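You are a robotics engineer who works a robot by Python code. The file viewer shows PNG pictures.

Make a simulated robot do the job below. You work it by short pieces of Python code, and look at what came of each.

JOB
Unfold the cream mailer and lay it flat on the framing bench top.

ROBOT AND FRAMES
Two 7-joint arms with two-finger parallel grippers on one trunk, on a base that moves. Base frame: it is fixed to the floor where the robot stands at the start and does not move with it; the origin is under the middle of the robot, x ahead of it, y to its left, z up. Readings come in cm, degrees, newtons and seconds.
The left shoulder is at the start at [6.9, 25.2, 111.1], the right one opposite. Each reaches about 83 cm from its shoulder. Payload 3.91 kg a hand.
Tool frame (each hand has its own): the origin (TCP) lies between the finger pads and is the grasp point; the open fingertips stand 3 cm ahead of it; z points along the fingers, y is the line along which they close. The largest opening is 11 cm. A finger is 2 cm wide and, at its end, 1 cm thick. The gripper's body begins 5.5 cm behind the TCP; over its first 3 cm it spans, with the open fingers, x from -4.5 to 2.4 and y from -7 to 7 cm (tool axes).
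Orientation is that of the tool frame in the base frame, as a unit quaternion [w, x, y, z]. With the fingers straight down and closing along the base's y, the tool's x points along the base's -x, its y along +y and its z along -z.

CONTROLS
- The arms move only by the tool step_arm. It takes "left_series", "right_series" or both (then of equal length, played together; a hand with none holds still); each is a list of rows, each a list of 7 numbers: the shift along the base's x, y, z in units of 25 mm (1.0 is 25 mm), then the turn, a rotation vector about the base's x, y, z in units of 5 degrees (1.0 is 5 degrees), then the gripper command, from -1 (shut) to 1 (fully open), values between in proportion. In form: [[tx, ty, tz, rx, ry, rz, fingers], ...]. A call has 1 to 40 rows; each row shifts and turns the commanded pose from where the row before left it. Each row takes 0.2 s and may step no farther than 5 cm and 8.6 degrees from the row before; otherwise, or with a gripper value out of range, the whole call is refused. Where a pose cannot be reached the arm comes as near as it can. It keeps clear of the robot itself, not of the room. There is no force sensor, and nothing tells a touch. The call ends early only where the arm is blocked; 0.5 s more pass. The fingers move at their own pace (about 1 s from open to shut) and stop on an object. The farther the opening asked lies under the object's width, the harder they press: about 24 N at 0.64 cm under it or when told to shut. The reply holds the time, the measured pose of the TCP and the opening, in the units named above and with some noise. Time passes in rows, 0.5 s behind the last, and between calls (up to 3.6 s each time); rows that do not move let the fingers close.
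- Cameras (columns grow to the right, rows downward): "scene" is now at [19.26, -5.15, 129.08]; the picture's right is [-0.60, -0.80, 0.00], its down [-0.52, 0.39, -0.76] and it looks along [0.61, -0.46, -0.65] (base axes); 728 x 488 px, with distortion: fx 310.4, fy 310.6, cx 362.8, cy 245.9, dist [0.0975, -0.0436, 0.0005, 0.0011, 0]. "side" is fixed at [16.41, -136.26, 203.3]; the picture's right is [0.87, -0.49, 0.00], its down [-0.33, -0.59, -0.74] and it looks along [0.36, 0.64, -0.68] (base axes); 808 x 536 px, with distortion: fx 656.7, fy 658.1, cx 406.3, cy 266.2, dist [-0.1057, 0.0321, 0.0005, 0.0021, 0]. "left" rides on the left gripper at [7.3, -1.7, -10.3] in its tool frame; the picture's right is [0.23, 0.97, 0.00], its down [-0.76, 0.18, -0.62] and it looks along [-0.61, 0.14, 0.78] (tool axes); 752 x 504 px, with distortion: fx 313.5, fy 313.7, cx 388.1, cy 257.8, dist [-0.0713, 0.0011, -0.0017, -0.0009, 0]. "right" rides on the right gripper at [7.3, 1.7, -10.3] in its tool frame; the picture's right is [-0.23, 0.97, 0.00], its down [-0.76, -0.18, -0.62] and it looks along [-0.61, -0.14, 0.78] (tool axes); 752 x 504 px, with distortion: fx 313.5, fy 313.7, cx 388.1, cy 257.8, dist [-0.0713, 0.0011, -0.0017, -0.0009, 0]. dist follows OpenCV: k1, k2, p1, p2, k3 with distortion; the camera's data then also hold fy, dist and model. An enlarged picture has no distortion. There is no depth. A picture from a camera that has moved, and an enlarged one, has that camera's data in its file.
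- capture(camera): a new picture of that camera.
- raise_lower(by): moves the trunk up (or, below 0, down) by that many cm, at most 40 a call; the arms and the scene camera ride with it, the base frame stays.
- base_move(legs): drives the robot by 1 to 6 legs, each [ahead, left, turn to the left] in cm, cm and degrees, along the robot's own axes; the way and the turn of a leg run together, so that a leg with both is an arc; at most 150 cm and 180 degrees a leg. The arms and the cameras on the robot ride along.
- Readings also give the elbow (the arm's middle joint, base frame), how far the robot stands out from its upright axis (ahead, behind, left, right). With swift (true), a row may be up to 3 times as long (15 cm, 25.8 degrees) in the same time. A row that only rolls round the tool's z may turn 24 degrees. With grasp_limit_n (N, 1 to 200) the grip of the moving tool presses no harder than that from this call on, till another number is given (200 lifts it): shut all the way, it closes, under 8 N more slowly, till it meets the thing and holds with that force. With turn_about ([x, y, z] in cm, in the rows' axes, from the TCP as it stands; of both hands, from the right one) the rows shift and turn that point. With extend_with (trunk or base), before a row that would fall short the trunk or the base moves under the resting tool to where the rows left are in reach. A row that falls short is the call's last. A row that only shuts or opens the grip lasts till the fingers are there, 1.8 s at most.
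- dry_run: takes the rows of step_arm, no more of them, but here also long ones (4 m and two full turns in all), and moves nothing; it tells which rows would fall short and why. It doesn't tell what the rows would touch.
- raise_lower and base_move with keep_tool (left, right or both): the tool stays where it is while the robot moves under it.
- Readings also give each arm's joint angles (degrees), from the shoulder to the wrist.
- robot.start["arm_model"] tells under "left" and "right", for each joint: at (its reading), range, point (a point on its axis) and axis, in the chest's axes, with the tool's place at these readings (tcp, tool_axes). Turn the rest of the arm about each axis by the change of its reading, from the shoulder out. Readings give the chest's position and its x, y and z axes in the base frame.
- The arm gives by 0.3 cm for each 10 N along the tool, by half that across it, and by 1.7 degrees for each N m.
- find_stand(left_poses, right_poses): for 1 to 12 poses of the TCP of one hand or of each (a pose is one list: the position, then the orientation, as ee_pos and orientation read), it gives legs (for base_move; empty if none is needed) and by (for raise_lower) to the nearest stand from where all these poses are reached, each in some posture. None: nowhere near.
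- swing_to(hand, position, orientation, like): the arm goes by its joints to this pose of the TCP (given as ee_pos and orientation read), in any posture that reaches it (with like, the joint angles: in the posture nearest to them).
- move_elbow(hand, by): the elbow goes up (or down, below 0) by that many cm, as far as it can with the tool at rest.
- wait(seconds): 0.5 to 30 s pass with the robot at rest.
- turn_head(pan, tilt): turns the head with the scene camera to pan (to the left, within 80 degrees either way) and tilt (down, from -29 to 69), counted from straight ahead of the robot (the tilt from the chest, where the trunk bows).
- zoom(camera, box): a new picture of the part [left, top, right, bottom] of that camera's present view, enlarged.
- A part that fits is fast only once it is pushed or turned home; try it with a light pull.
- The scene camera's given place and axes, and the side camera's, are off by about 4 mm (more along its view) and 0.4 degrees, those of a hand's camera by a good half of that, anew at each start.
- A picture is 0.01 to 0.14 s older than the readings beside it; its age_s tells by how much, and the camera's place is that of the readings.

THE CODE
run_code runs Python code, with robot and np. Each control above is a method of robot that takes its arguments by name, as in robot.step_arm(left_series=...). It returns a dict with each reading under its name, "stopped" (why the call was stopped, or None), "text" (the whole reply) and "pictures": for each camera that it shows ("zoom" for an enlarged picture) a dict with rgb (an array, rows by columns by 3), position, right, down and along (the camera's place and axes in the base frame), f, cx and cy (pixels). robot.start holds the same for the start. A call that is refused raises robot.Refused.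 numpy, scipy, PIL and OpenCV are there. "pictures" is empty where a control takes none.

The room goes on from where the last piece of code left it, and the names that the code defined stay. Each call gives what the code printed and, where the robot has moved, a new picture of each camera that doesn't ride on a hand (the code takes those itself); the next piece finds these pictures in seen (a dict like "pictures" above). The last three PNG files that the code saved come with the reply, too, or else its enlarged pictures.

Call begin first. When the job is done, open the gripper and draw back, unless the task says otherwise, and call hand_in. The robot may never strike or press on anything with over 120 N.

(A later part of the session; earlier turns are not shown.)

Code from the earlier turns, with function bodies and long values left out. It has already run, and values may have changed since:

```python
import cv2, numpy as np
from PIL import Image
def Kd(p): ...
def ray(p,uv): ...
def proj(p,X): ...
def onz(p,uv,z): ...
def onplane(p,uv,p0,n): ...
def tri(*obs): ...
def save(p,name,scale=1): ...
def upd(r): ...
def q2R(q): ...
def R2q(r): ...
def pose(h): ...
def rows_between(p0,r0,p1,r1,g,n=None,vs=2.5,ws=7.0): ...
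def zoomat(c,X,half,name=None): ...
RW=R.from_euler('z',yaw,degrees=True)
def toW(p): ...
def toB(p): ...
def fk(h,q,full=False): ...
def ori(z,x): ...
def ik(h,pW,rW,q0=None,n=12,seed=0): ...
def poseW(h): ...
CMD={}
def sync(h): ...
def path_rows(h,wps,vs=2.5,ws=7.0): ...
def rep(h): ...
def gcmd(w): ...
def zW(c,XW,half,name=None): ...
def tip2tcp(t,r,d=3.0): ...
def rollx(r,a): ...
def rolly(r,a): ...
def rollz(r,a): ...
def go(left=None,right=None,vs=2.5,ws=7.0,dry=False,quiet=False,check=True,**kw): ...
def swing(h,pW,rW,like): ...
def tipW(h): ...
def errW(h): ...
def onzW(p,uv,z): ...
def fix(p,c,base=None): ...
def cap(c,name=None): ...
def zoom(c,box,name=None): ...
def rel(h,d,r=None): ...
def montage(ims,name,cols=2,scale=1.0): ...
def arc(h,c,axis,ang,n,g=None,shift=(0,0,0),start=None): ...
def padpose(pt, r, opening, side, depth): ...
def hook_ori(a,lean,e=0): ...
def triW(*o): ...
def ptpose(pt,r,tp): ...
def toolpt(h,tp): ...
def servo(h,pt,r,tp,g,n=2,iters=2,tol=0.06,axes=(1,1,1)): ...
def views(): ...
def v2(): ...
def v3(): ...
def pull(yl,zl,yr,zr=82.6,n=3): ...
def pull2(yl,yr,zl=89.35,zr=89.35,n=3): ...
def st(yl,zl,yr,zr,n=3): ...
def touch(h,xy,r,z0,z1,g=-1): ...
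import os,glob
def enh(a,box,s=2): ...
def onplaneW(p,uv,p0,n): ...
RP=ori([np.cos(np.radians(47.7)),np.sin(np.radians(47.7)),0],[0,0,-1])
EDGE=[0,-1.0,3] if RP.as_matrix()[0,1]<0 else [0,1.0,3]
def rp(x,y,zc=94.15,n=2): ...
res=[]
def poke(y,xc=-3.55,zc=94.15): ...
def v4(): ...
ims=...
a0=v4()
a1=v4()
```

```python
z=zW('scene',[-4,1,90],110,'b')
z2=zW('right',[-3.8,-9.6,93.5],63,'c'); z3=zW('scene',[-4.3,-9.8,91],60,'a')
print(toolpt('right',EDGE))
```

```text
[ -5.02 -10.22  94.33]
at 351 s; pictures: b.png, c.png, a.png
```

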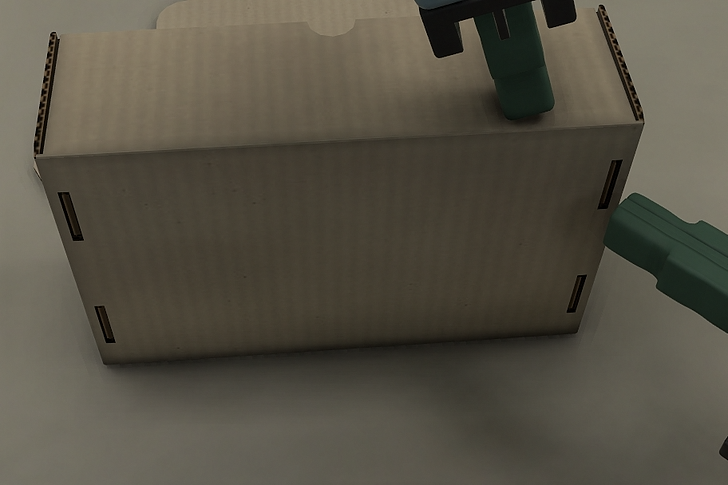

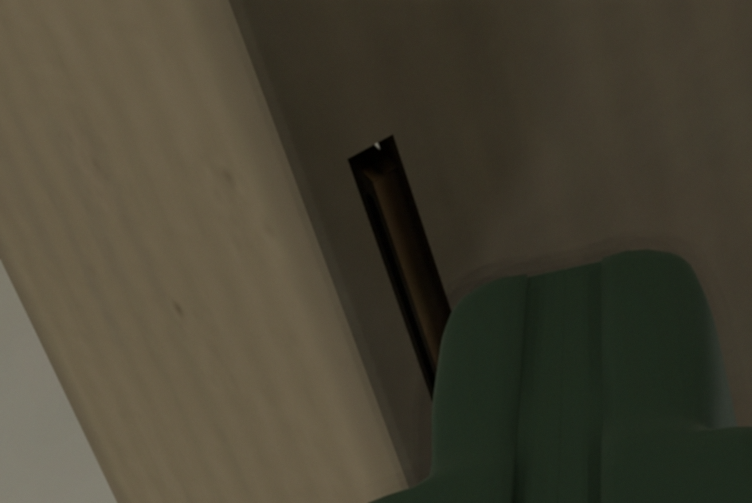

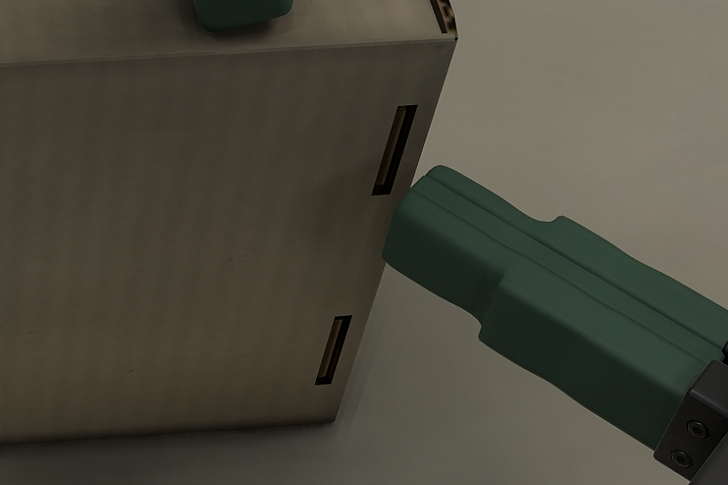

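```python
print(triW((z3,(372,195)),(z2,(393,135))),triW((z3,(390,195)),(z2,(348,159))))
def gray(p): return cv2.cvtColor(p['rgb'],cv2.COLOR_RGB2GRAY).astype(np.float32)
def track(T,p,off):
    m=cv2.matchTemplate(gray(p),T,cv2.TM_CCOEFF_NORMED); y,x=np.unravel_index(m.argmax(),m.shape)
    dx=(m[y,x-1]-m[y,x+1])/(2*(m[y,x-1]-2*m[y,x]+m[y,x+1])); dy=(m[y-1,x]-m[y+1,x])/(2*(m[y-1,x]-2*m[y,x]+m[y+1,x]))
    return (x+dx+off[0],y+dy+off[1]),m.max()
T1=gray(z3)[20:70,410:475]; c0=onzW(z3,(456,39),98.1)
T2=gray(z3)[395:435,300:350]; c1=onzW(z3,(335,422),82.05)
out=[];ims=[]
for y in (-8.9,-9.15,-9.3,-9.45,-9.6,-9.75,-9.9):
    poke(y,xc=-3.35)
    s=zW('scene',[-4.3,-9.8,91],60); u,q=track(T1,s,(46,19)); u2,q2=track(T2,s,(35,27))
    d=(onzW(s,u,98.1)-c0)*0.75+(onzW(s,u2,82.05)-c1)*0.25
    t=toolpt('right',EDGE)-d; out.append(t); print('   box shift',d,round(float(q),2),round(float(q2),2),'rel',t)
    ims.append(zW('right',[-3.8,-9.6,86],63)['rgb'][100:400,300:600])
go(right=[rel('right',[-1.3,0,0])+(-1,3)],quiet=True)
print(np.array(out)); montage(ims,'a',cols=4)
```

```text
(array([-4.05, -9.41, 92.54]), array([0.12, 0.12])) (array([-4.01, -9.88, 92.52]), array([0.1, 0.1]))
-8.9 start [-4.72 -8.9  94.19] edge [-3.64 -8.82 94.22] err [-0.28  0.06  0.06] L [-2.82 -5.43 98.52]
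   box shift [0.15 0.01 0.  ] 0.99 0.99 rel [-3.8  -8.82 94.22]
-9.15 start [-4.48 -9.19 94.17] edge [-3.64 -9.28 94.17] err [-0.28 -0.19  0.16] L [-2.82 -5.52 98.27]
   box shift [0.13 0.01 0.  ] 0.99 0.99 rel [-3.77 -9.29 94.17]
-9.3 start [-4.51 -9.36 94.19] edge [-3.58 -9.16 94.16] err [-0.21  0.03  0.14] L [-2.83 -5.46 98.4 ]
   box shift [0.14 0.   0.  ] 0.99 0.99 rel [-3.72 -9.16 94.16]
-9.45 start [-4.53 -9.25 94.09] edge [-3.59 -9.31 94.1 ] err [-0.22 -0.06  0.13] L [-2.76 -5.38 98.38]
   box shift [0.12 0.   0.  ] 0.99 0.99 rel [-3.71 -9.31 94.1 ]
-9.6 start [-4.57 -9.49 94.04] edge [-3.47 -9.35 94.16] err [-0.11  0.    0.12] L [-2.73 -5.5  98.32]
   box shift [0.12 0.   0.  ] 0.99 0.99 rel [-3.59 -9.35 94.16]
-9.75 start [-4.51 -9.88 94.13] edge [-3.34 -9.79 94.09] err [ 0.02 -0.11  0.12] L [-2.84 -5.43 98.33]
   box shift [ 0.13 -0.01  0.  ] 0.99 0.99 rel [-3.47 -9.78 94.09]
-9.9 start [-4.33 -9.89 93.97] edge [-3.57 -9.82 94.19] err [-0.21 -0.02  0.24] L [-2.94 -5.47 98.39]
   box shift [ 0.12 -0.    0.  ] 0.98 1.0 rel [-3.69 -9.82 94.19]
[[-3.8  -8.82 94.22]
 [-3.77 -9.29 94.17]
 [-3.72 -9.16 94.16]
 [-3.71 -9.31 94.1 ]
 [-3.59 -9.35 94.16]
 [-3.47 -9.78 94.09]
 [-3.69 -9.82 94.19]]
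at 370 s; pictures: scene, side, a.png
```

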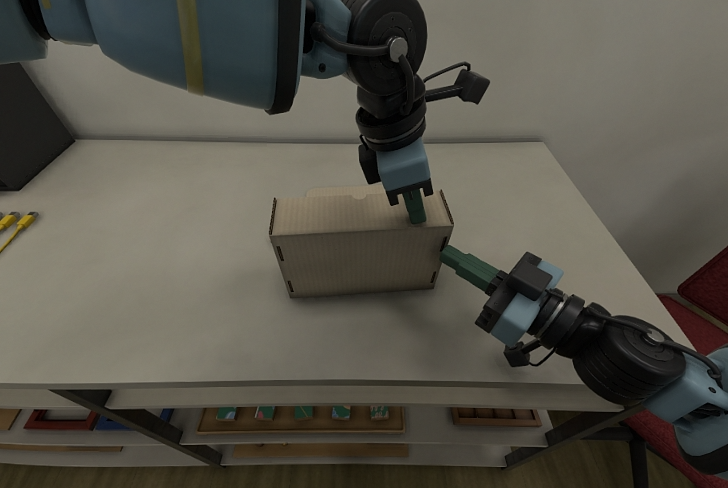

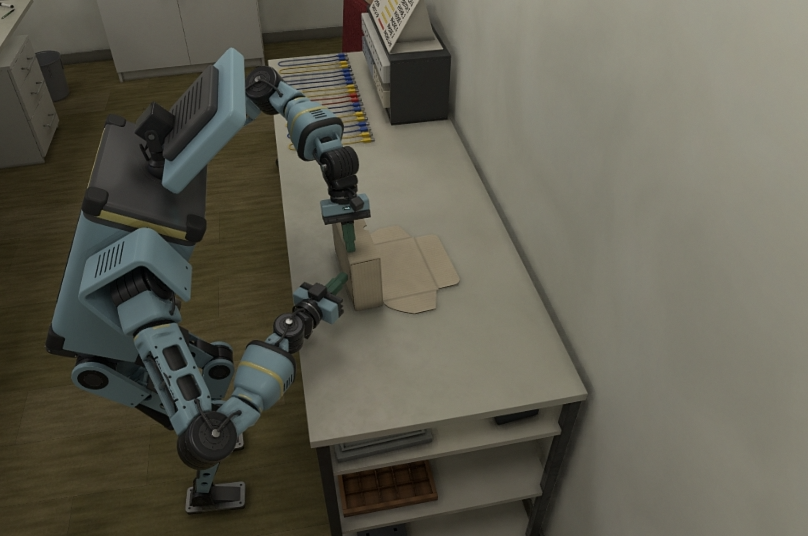

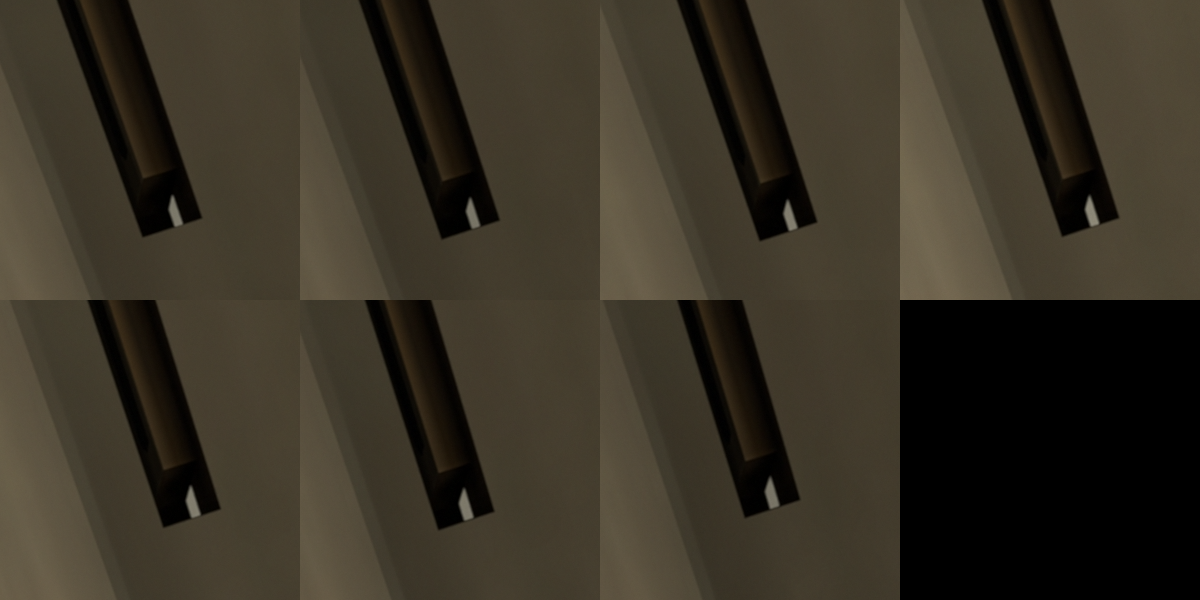

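```python
poke(-9.0,xc=-3.35)
BOX=[300,0,440,200]
za=zoom('right',[300,130,426,214],'a'); zb=zW('right',[-3.8,-9.6,86],63,'b'); pr=cap('right','r')
```

```text
-9.0 start [-4.41 -9.06 94.21] edge [-3.6  -8.89 94.11] err [-0.23 -0.15  0.12] L [-2.8  -5.48 98.41]
at 373 s; pictures: scene, side, a.png, b.png, r.png
```

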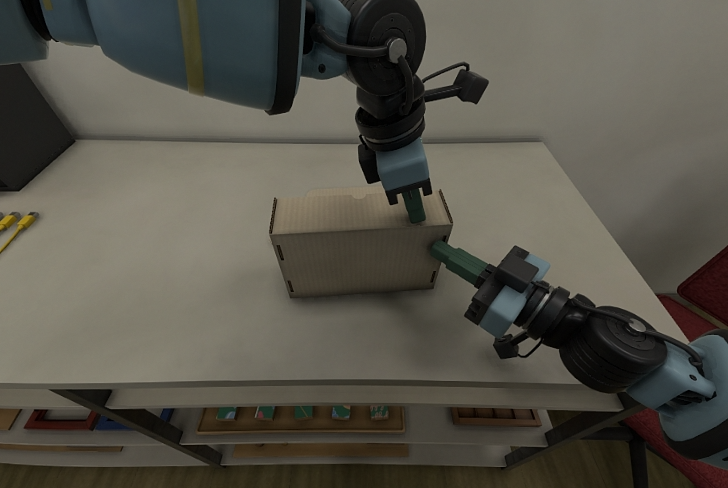

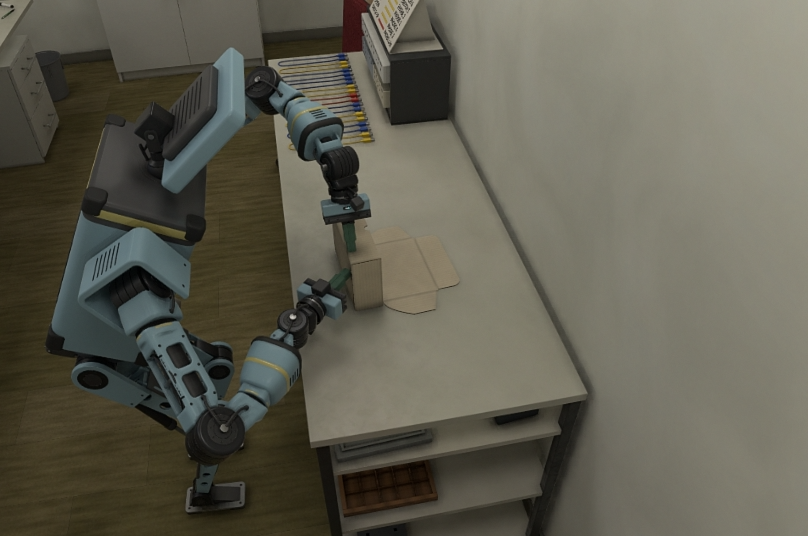

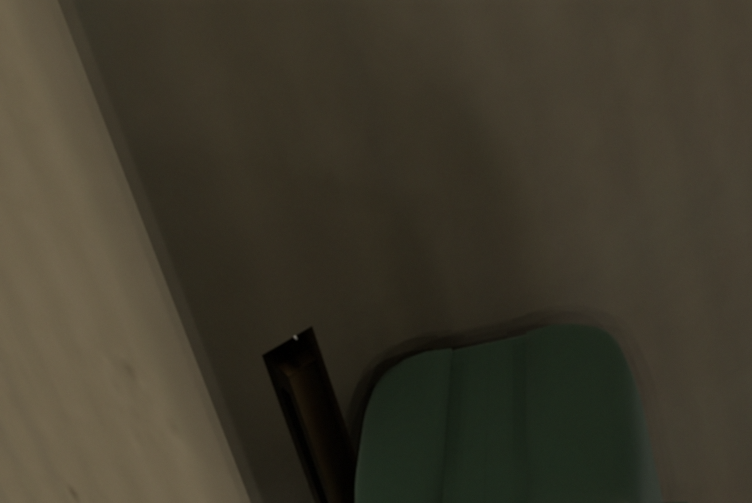

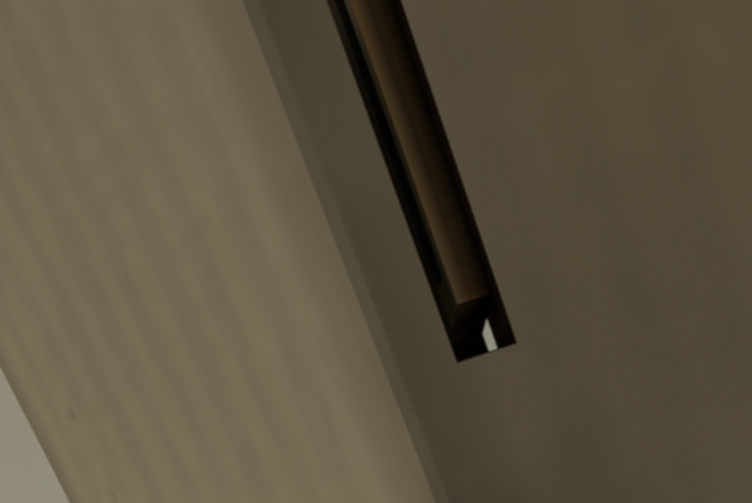

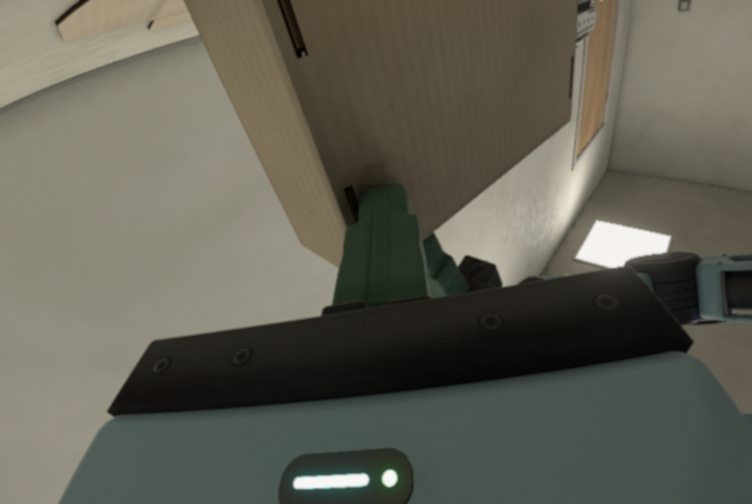

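```python
BA=[300,130,426,214]; BB=[240,10,366,94]
za=zoom('right',BA); zb=zoom('right',BB,'b')
m=cv2.matchTemplate(gray(zb),gray(dict(rgb=np.array(Image.open(sorted(glob.glob('pics/*zoom.png'))[-3]).convert('RGB'))))[320:390,430:540],cv2.TM_CCOEFF_NORMED); y_,x_=np.unravel_index(m.argmax(),m.shape); print(x_,y_,m.max())
TB=gray(zb)[y_:y_+70,x_:x_+110]; offB=(27,42)
TA=gray(za)[315:385,235:320]; offA=(28,39)
Rm=(RW.inv()).as_matrix()
def relpos():
    a=zoom('right',BA); b=zoom('right',BB)
    ua,qa=track(TA,a,offA); ub,qb=track(TB,b,offB)
    d1=Rm@ray(za,ua)[1]; d2=Rm@ray(zb,ub)[1]
    sep=np.array([-0.1,0,5.5])
    lam=np.linalg.lstsq(np.stack([d1,-d2],1),sep,rcond=None)[0]
    return -lam[0]*d1,(round(float(qa),2),round(float(qb),2)),b['rgb'][int(ub[1])-120:int(ub[1])+30,int(ub[0])-60:int(ub[0])+90]
ref,q,im=relpos(); print(ref,q)
ims=[im]
for y in (-9.3,-9.45,-9.55,-9.65,-9.75,-9.85,-10.0):
    poke(y,xc=-3.3); t,q,im=relpos(); print('    rel',t-ref,q); ims.append(im)
go(right=[rel('right',[-1.3,0,0])+(-1,3)],quiet=True)
montage(ims,'a',cols=4,scale=2)
```

```text
331 260 0.9903822
[-11.6   -7.7   -5.98] (1.0, 1.0)
-9.3 start [-4.38 -9.36 94.17] edge [-3.48 -9.51 94.19] err [-0.17 -0.23  0.04] L [-2.79 -5.37 98.35]
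    rel [ 0.11 -0.64  0.1 ] (0.98, 0.96)
-9.45 start [-4.46 -9.49 94.19] edge [-3.53 -9.47 94.32] err [-0.21 -0.04  0.17] L [-2.64 -5.48 98.43]
    rel [ 0.18 -0.78  0.1 ] (0.98, 0.95)
-9.55 start [-4.44 -9.58 94.18] edge [-3.34 -9.71 94.14] err [-0.04 -0.22  0.13] L [-2.81 -5.55 98.19]
    rel [ 0.18 -0.82 -0.02] (0.97, 0.94)
-9.65 start [-4.35 -9.64 94.19] edge [-3.53 -9.71 94.18] err [-0.22 -0.21  0.12] L [-2.87 -5.39 98.39]
    rel [ 0.19 -0.83  0.13] (0.97, 0.94)
-9.75 start [-4.39 -9.76 94.2 ] edge [-3.47 -9.66 94.21] err [-0.16 -0.06  0.16] L [-2.78 -5.51 98.4 ]
    rel [ 0.18 -0.89  0.06] (0.97, 0.94)
-9.85 start [-4.31 -9.69 94.16] edge [-3.52 -9.75 94.11] err [-0.21 -0.13  0.07] L [-2.73 -5.4  98.42]
    rel [ 0.13 -1.01  0.02] (0.96, 0.92)
-10.0 start [ -4.53 -10.01  94.1 ] edge [-3.43 -9.9  94.12] err [-0.11 -0.04  0.14] L [-2.75 -5.42 98.37]
    rel [ 0.11 -1.22  0.03] (0.95, 0.91)
at 391 s; pictures: scene, side, b.png, a.png
```

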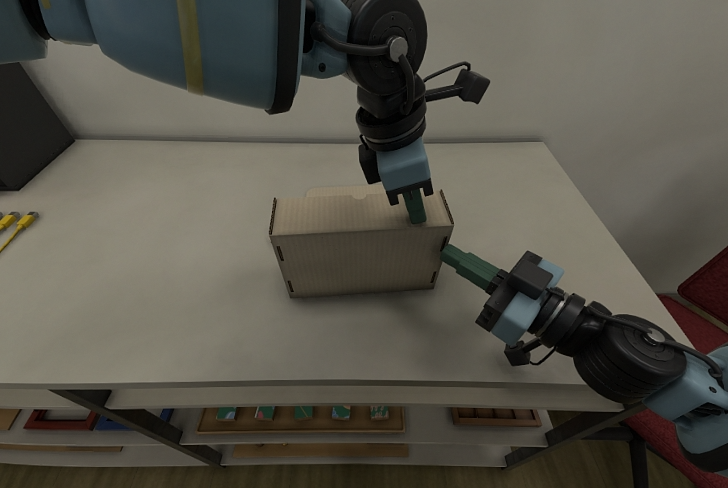

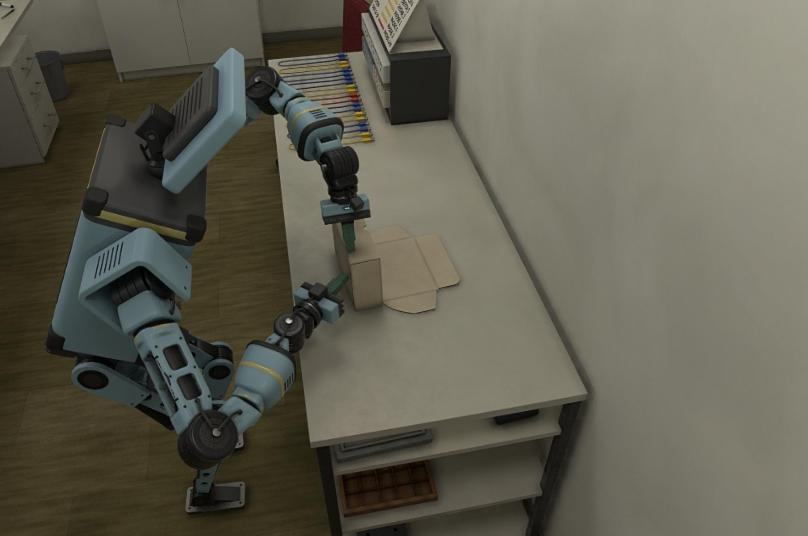

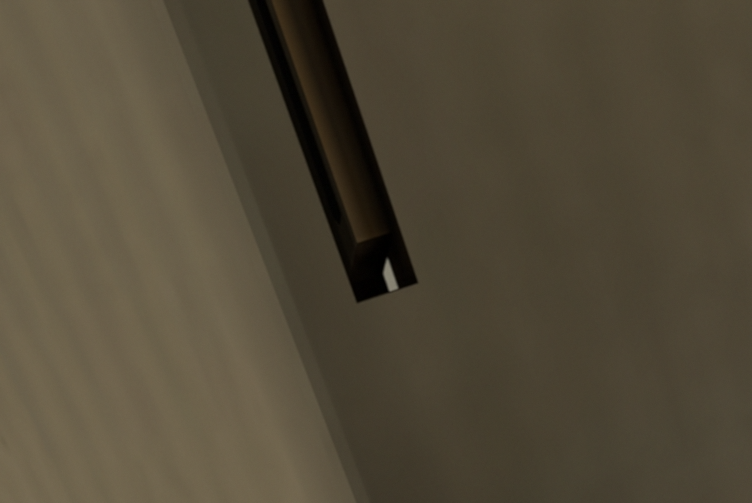

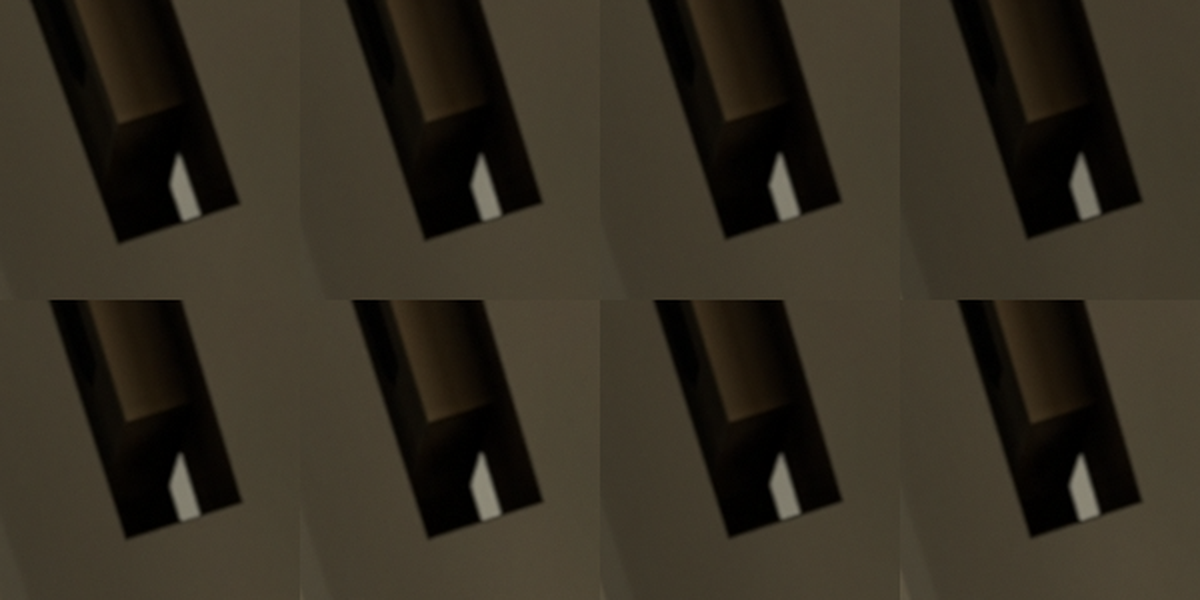

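```python
import inspect
rep('left'); rep('right')
a=cap('scene','s0'); b=cap('right','r0'); c=cap('left','l0')
```

```text
left W [ -3.11  -4.44 101.23] z [ 0.03 -0.31 -0.95] x [ 0.04 -0.95  0.31] open 0.02 err [0.13 0.13 1.28] 1.0deg q [ 147.    7. -115.   84.  -52.   57.  -24.]
right W [ -7.09 -11.62  94.12] z [0.67 0.74 0.  ] x [ 0.  0. -1.] open 0.0 err [ 0.27 -0.18  0.15] 0.2deg q [ 56.  59. -53. 129. -28. -12.  83.]
at 391 s; pictures: s0.png, r0.png, l0.png
```

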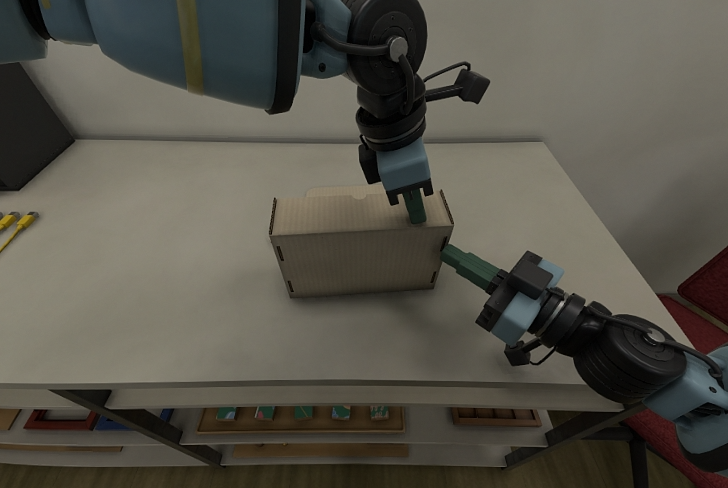

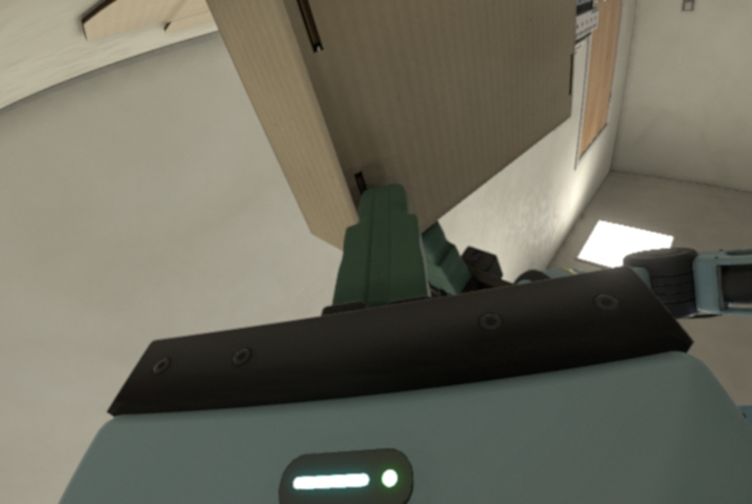

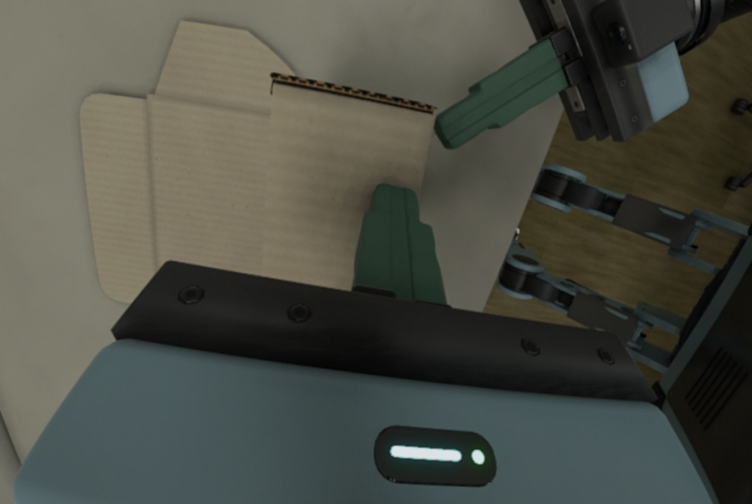

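```python
a=zoom('left',[240,45,340,112]); b=zW('scene',[3.7,-9.8,97.5],30); c=zW('side',[3.7,-10.2,92],45); d=zW('right',[-4.2,-9.8,86],63)
montage([enh(a['rgb']),enh(b['rgb']),enh(c['rgb']),enh(d['rgb'])],'m1',2)
print(CMD['left'][0],toW(CMD['left'][0]),tipW('left'))
print(relpos()[:2])
```

```text
Traceback (most recent call last):
  File "code84", line 3, in <module>
    montage([enh(a['rgb']),enh(b['rgb']),enh(c['rgb']),enh(d['rgb'])],'m1',2)
             ~~~^^^^^^^^^^
TypeError: enh() missing 1 required positional argument: 'box'
at 391 s; pictures: 985_zoom.png, 987_zoom.png, 989_zoom.png
```

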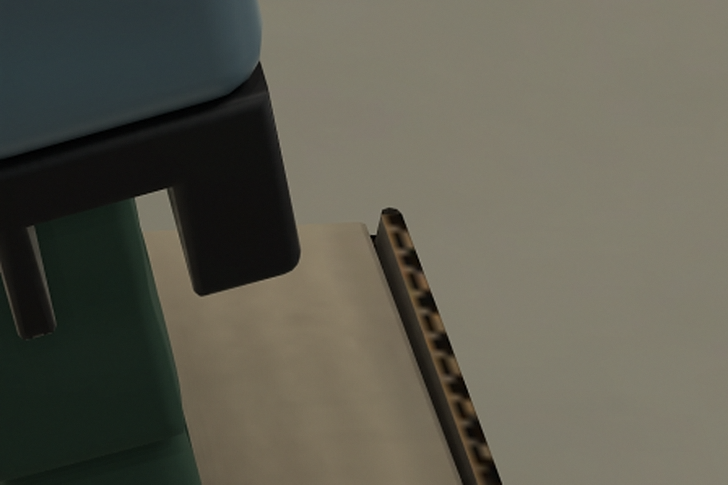

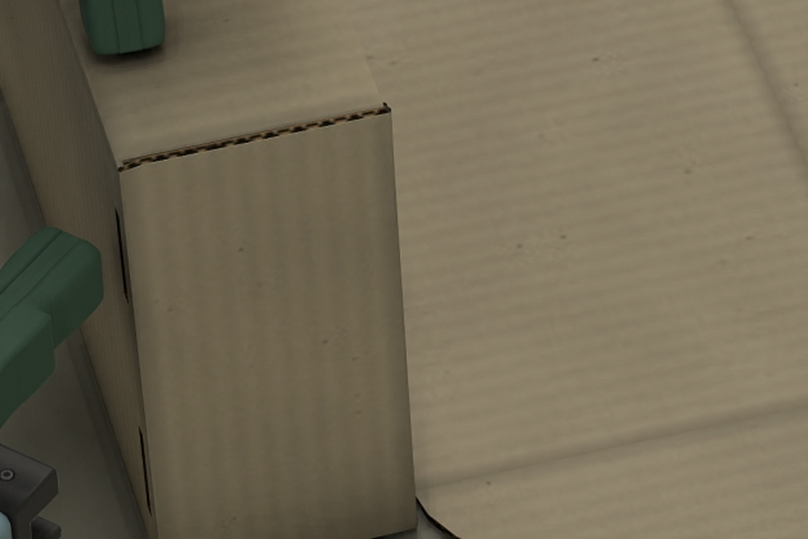

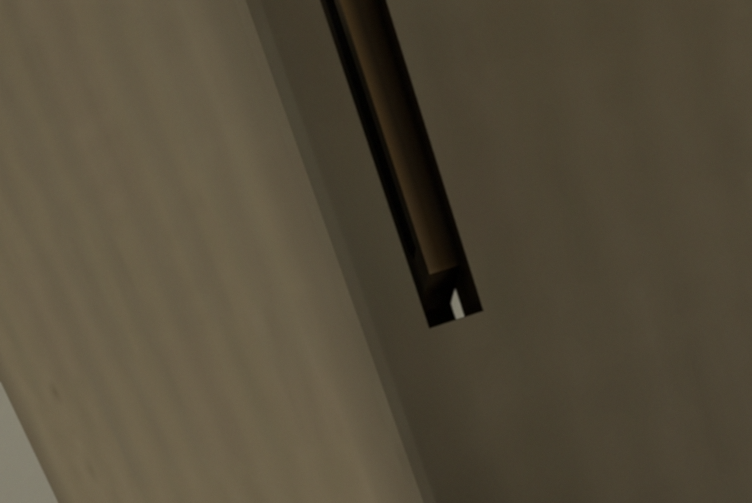

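```python
import linecache
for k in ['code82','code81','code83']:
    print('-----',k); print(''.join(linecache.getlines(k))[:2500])
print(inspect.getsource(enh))
print(toW(CMD['left'][0]),tipW('left'))
print(relpos()[:2])
```

```text
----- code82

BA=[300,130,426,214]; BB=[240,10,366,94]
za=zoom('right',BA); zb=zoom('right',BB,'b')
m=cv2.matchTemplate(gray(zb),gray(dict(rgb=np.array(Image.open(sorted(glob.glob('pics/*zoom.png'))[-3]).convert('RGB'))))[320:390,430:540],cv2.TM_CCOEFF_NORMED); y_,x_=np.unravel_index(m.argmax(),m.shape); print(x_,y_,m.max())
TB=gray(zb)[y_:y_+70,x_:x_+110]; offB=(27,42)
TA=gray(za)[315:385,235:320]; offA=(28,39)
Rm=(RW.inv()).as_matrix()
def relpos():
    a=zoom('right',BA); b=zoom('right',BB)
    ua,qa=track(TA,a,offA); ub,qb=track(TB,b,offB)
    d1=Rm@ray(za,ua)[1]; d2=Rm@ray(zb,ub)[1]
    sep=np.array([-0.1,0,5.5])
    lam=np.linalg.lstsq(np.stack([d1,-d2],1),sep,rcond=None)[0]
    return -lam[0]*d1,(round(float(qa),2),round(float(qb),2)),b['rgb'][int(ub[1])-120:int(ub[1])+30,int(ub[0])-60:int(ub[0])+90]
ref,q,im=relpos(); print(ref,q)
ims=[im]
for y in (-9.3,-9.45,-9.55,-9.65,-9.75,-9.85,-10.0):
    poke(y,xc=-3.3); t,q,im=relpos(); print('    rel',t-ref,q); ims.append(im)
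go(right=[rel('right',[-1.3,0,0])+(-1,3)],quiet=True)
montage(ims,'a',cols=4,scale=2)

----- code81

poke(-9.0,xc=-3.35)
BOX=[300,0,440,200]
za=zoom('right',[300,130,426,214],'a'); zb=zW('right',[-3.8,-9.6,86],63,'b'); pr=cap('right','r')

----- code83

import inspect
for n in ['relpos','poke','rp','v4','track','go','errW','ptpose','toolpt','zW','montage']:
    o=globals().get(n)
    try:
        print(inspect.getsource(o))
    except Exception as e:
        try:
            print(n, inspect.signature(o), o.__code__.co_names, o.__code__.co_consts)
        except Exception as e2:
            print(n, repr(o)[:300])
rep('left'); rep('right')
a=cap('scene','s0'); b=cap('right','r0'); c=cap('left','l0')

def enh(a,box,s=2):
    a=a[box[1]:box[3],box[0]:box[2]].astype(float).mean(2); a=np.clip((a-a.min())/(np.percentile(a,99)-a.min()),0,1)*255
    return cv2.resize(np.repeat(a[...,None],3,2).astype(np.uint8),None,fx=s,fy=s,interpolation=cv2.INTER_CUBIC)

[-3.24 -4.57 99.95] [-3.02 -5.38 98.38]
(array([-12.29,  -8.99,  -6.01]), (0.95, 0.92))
at 391 s; pictures: 990_zoom.png, 991_zoom.png
```

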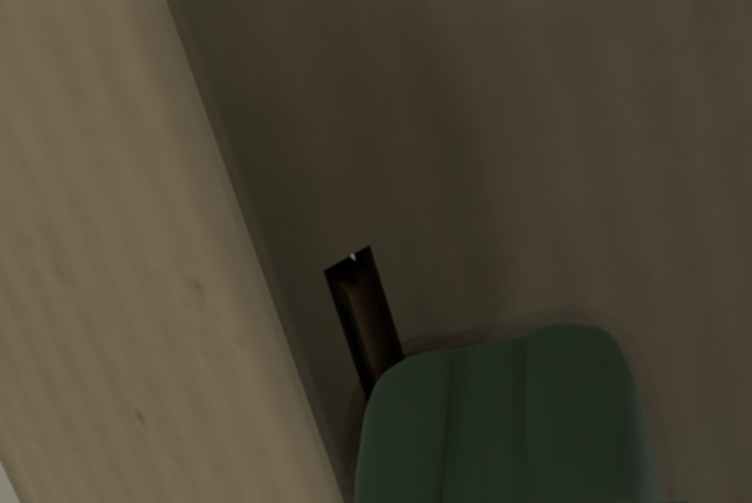

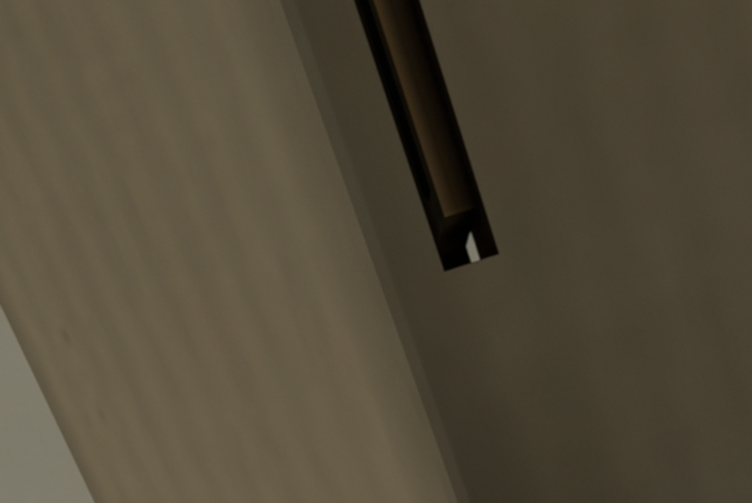

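```python
go(left=[rel('left',[0,-0.12,-0.8])+(-1,4)])
poke(-9.63,xc=-3.35)
t,q,im=relpos(); print('rel',t-ref,q); ims=[im]
for k in range(3):
    go(left=[rel('left',[-0.11,0,0])+(-1,2)],right=[rel('right',[0.22,0.08,0])+(-1,2)],quiet=True)
    t,q,im=relpos(); ims.append(im)
    print(k,'rel',t-ref,q,'R err',errW('right'),'edge',toolpt('right',EDGE),'L err',errW('left'))
montage(ims,'a',cols=4,scale=2)
x=zW('side',[0,-10.2,92],45,'b')
```

```text
left W [ -2.93  -4.56 101.24] z [ 0.04 -0.32 -0.95] x [ 0.04 -0.95  0.32] open 0.02 err [0.31 0.13 2.09] 1.5deg q [ 147.    7. -115.   83.  -52.   57.  -24.]
-9.63 start [-4.38 -9.56 94.01] edge [-3.43 -9.55 94.01] err [-0.07 -0.15  0.06] L [-2.81 -5.51 98.39]
rel [ 0.15 -0.74 -0.01] (0.98, 0.95)
0 rel [ 0.2  -0.73 -0.01] (0.98, 0.94) R err [-0.31 -0.36  0.26] edge [-3.45 -9.67 94.2 ] L err [0.52 0.14 1.96]
1 rel [ 0.25 -0.72 -0.01] (0.98, 0.94) R err [-0.41 -0.18  0.16] edge [-3.34 -9.41 94.11] L err [0.65 0.16 1.96]
2 rel [ 0.27 -0.71 -0.01] (0.97, 0.93) R err [-0.58 -0.25  0.16] edge [-3.3  -9.38 94.11] L err [0.77 0.16 1.96]
at 398 s; pictures: scene, side, a.png, b.png
```

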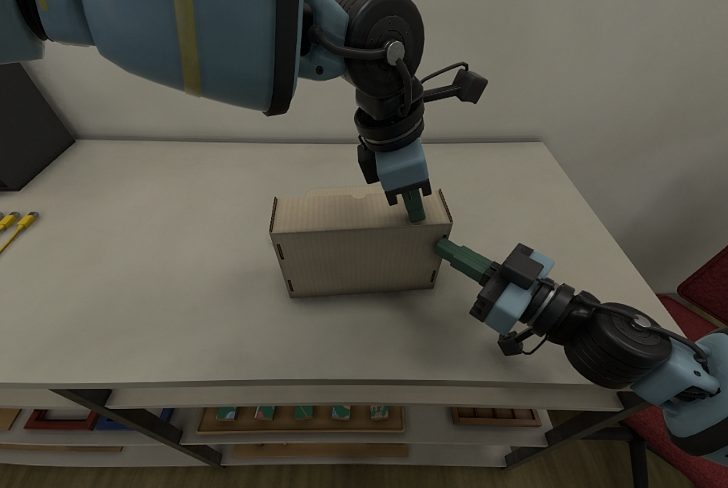

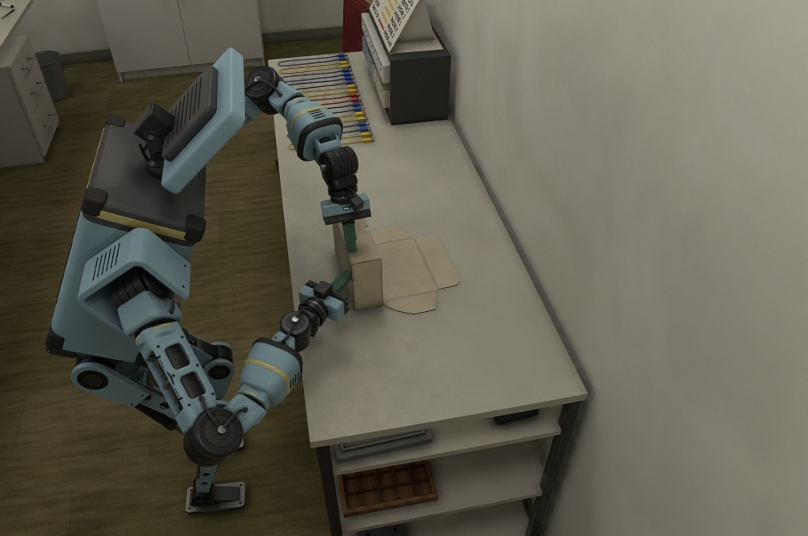

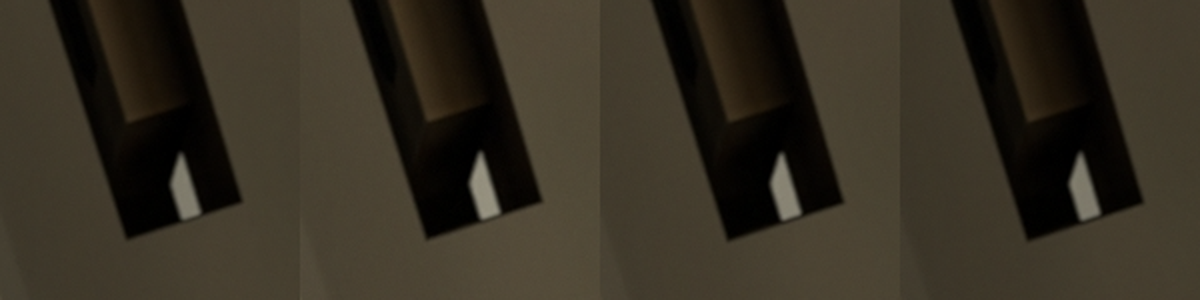

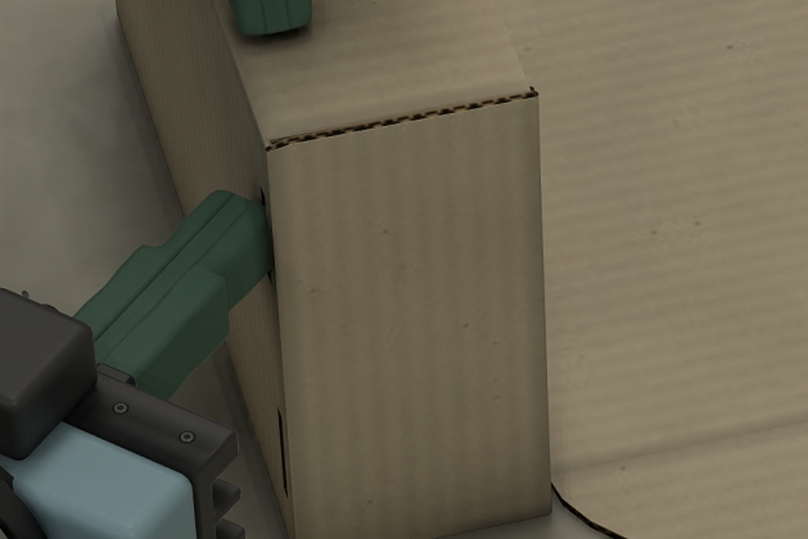

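```python
go(left=[rel('left',[0.33,0,0])+(-1,3)],right=[rel('right',[-1.9,-0.24,0])+(-1,3)],quiet=True)
def ramp(y,n=4,xc=-3.35):
    poke(y,xc=xc)
    t,q,im=relpos(); print('  rel',t-ref,q); ims=[im]
    for k in range(n):
        go(left=[rel('left',[-0.12,0,0])+(-1,2)],right=[rel('right',[0.22,0.07,0])+(-1,2)],quiet=True)
        t,q,im=relpos(); ims.append(im)
        print('  ',k,'rel',t-ref,q,'R err',errW('right'),'L err',errW('left'))
    a=zoom('right',BA)
    go(left=[rel('left',[0.12*n,0,0])+(-1,3)],right=[rel('right',[-0.22*n-1.2,-0.07*n,0])+(-1,3)],quiet=True)
    return ims,a
i1,a1=ramp(-9.75)
u1=zoom('right',BA)
i2,a2=ramp(-9.0)
montage(i1+i2,'a',cols=5,scale=1.6)
montage([a1,u1],'b',cols=2)
```

```text
-9.75 start [-4.42 -9.78 94.1 ] edge [-3.35 -9.77 94.15] err [ 0.   -0.18  0.14] L [-2.64 -5.48 98.33]
  rel [ 0.17 -1.    0.05] (0.97, 0.92)
   0 rel [ 0.27 -0.92  0.05] (0.97, 0.92) R err [-0.17 -0.25  0.18] L err [0.57 0.17 2.02]
   1 rel [ 0.34 -0.86  0.05] (0.97, 0.92) R err [-0.34 -0.28  0.18] L err [0.7  0.09 2.01]
   2 rel [ 0.36 -0.84  0.05] (0.97, 0.92) R err [-0.56 -0.32  0.21] L err [0.81 0.11 2.01]
   3 rel [ 0.41 -0.8   0.05] (0.98, 0.99) R err [-0.53 -0.34  0.11] L err [0.67 0.09 2.01]
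-9.0 start [-4.16 -9.07 94.24] edge [-3.26 -8.86 94.22] err [ 0.1  -0.12  0.16] L [-2.8  -5.39 98.4 ]
  rel [-0.1  -0.05  0.1 ] (0.95, 0.92)
   0 rel [-0.03 -0.04  0.1 ] (0.95, 0.92) R err [-0.07 -0.2   0.17] L err [0.45 0.27 2.09]
   1 rel [ 0.03 -0.03  0.1 ] (0.95, 0.93) R err [-0.4  -0.29  0.14] L err [0.56 0.27 2.09]
   2 rel [ 0.1  -0.02  0.1 ] (0.95, 0.93) R err [-0.35 -0.4   0.26] L err [0.65 0.27 2.09]
   3 rel [ 0.14 -0.01  0.1 ] (0.95, 0.93) R err [-0.57 -0.37  0.18] L err [0.83 0.29 2.09]
at 411 s; pictures: scene, side, a.png, b.png
```

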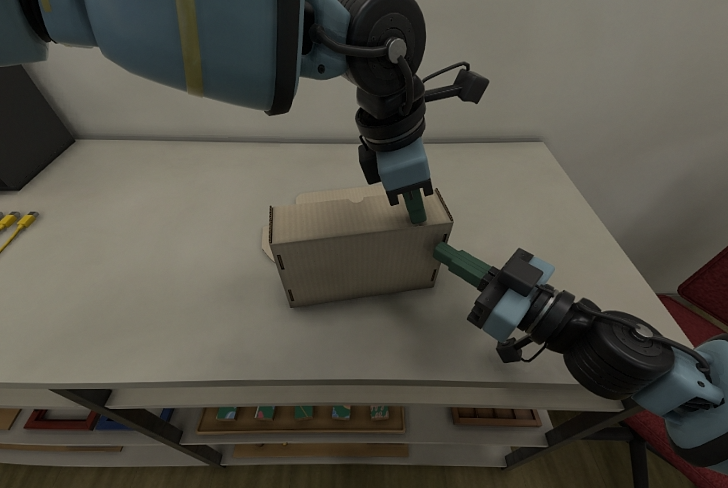

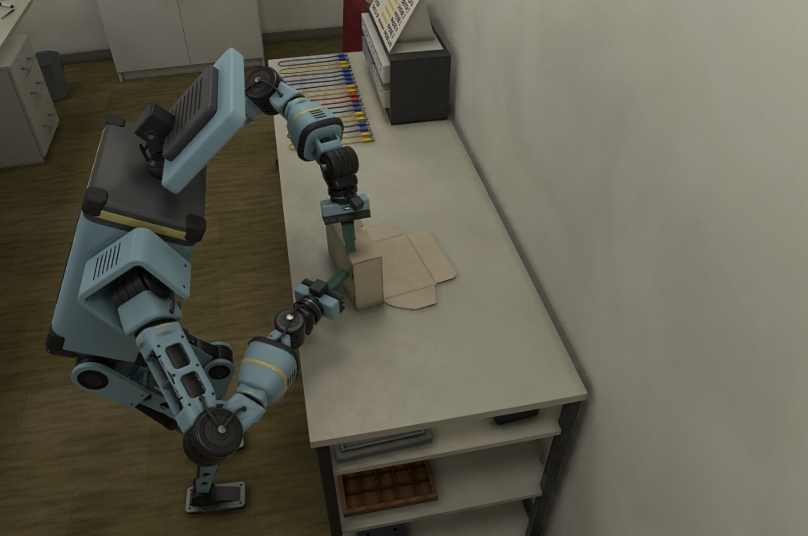

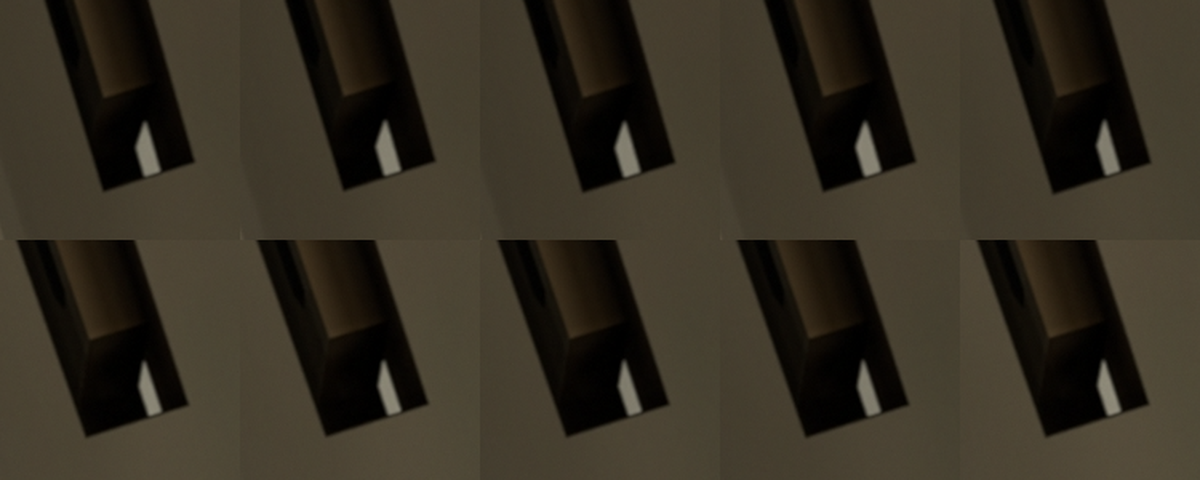

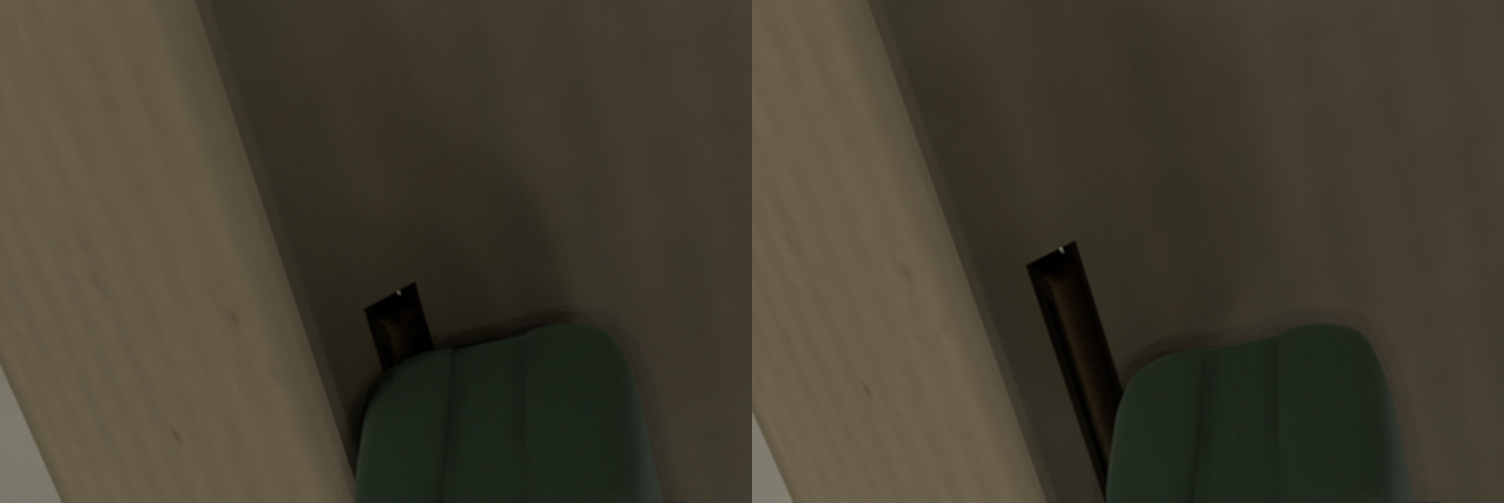

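```python
go(right=[rel('right',[-1.0,0,0])+(-1,2)],quiet=True)
go(left=[rel('left',[0.2,0,2.2])+(-1,5),],quiet=True)
go(left=[rel('left',[0,0,1.5])+(-1,3),])
a=zW('scene',[-7.5,14,91],55,'a'); b=zW('scene',[-3.3,-10,91],55,'b'); c=zoom('right',[200,0,500,200],'c')
```

```text
left W [ -2.97  -4.67 103.05] z [ 0.01 -0.31 -0.95] x [ 0.04 -0.95  0.31] open 0.02 err [0.07 0.02 0.2 ] 0.1deg q [ 147.    6. -112.   81.  -51.   61.  -24.]
at 415 s; pictures: scene, side, a.png, b.png, c.png
```

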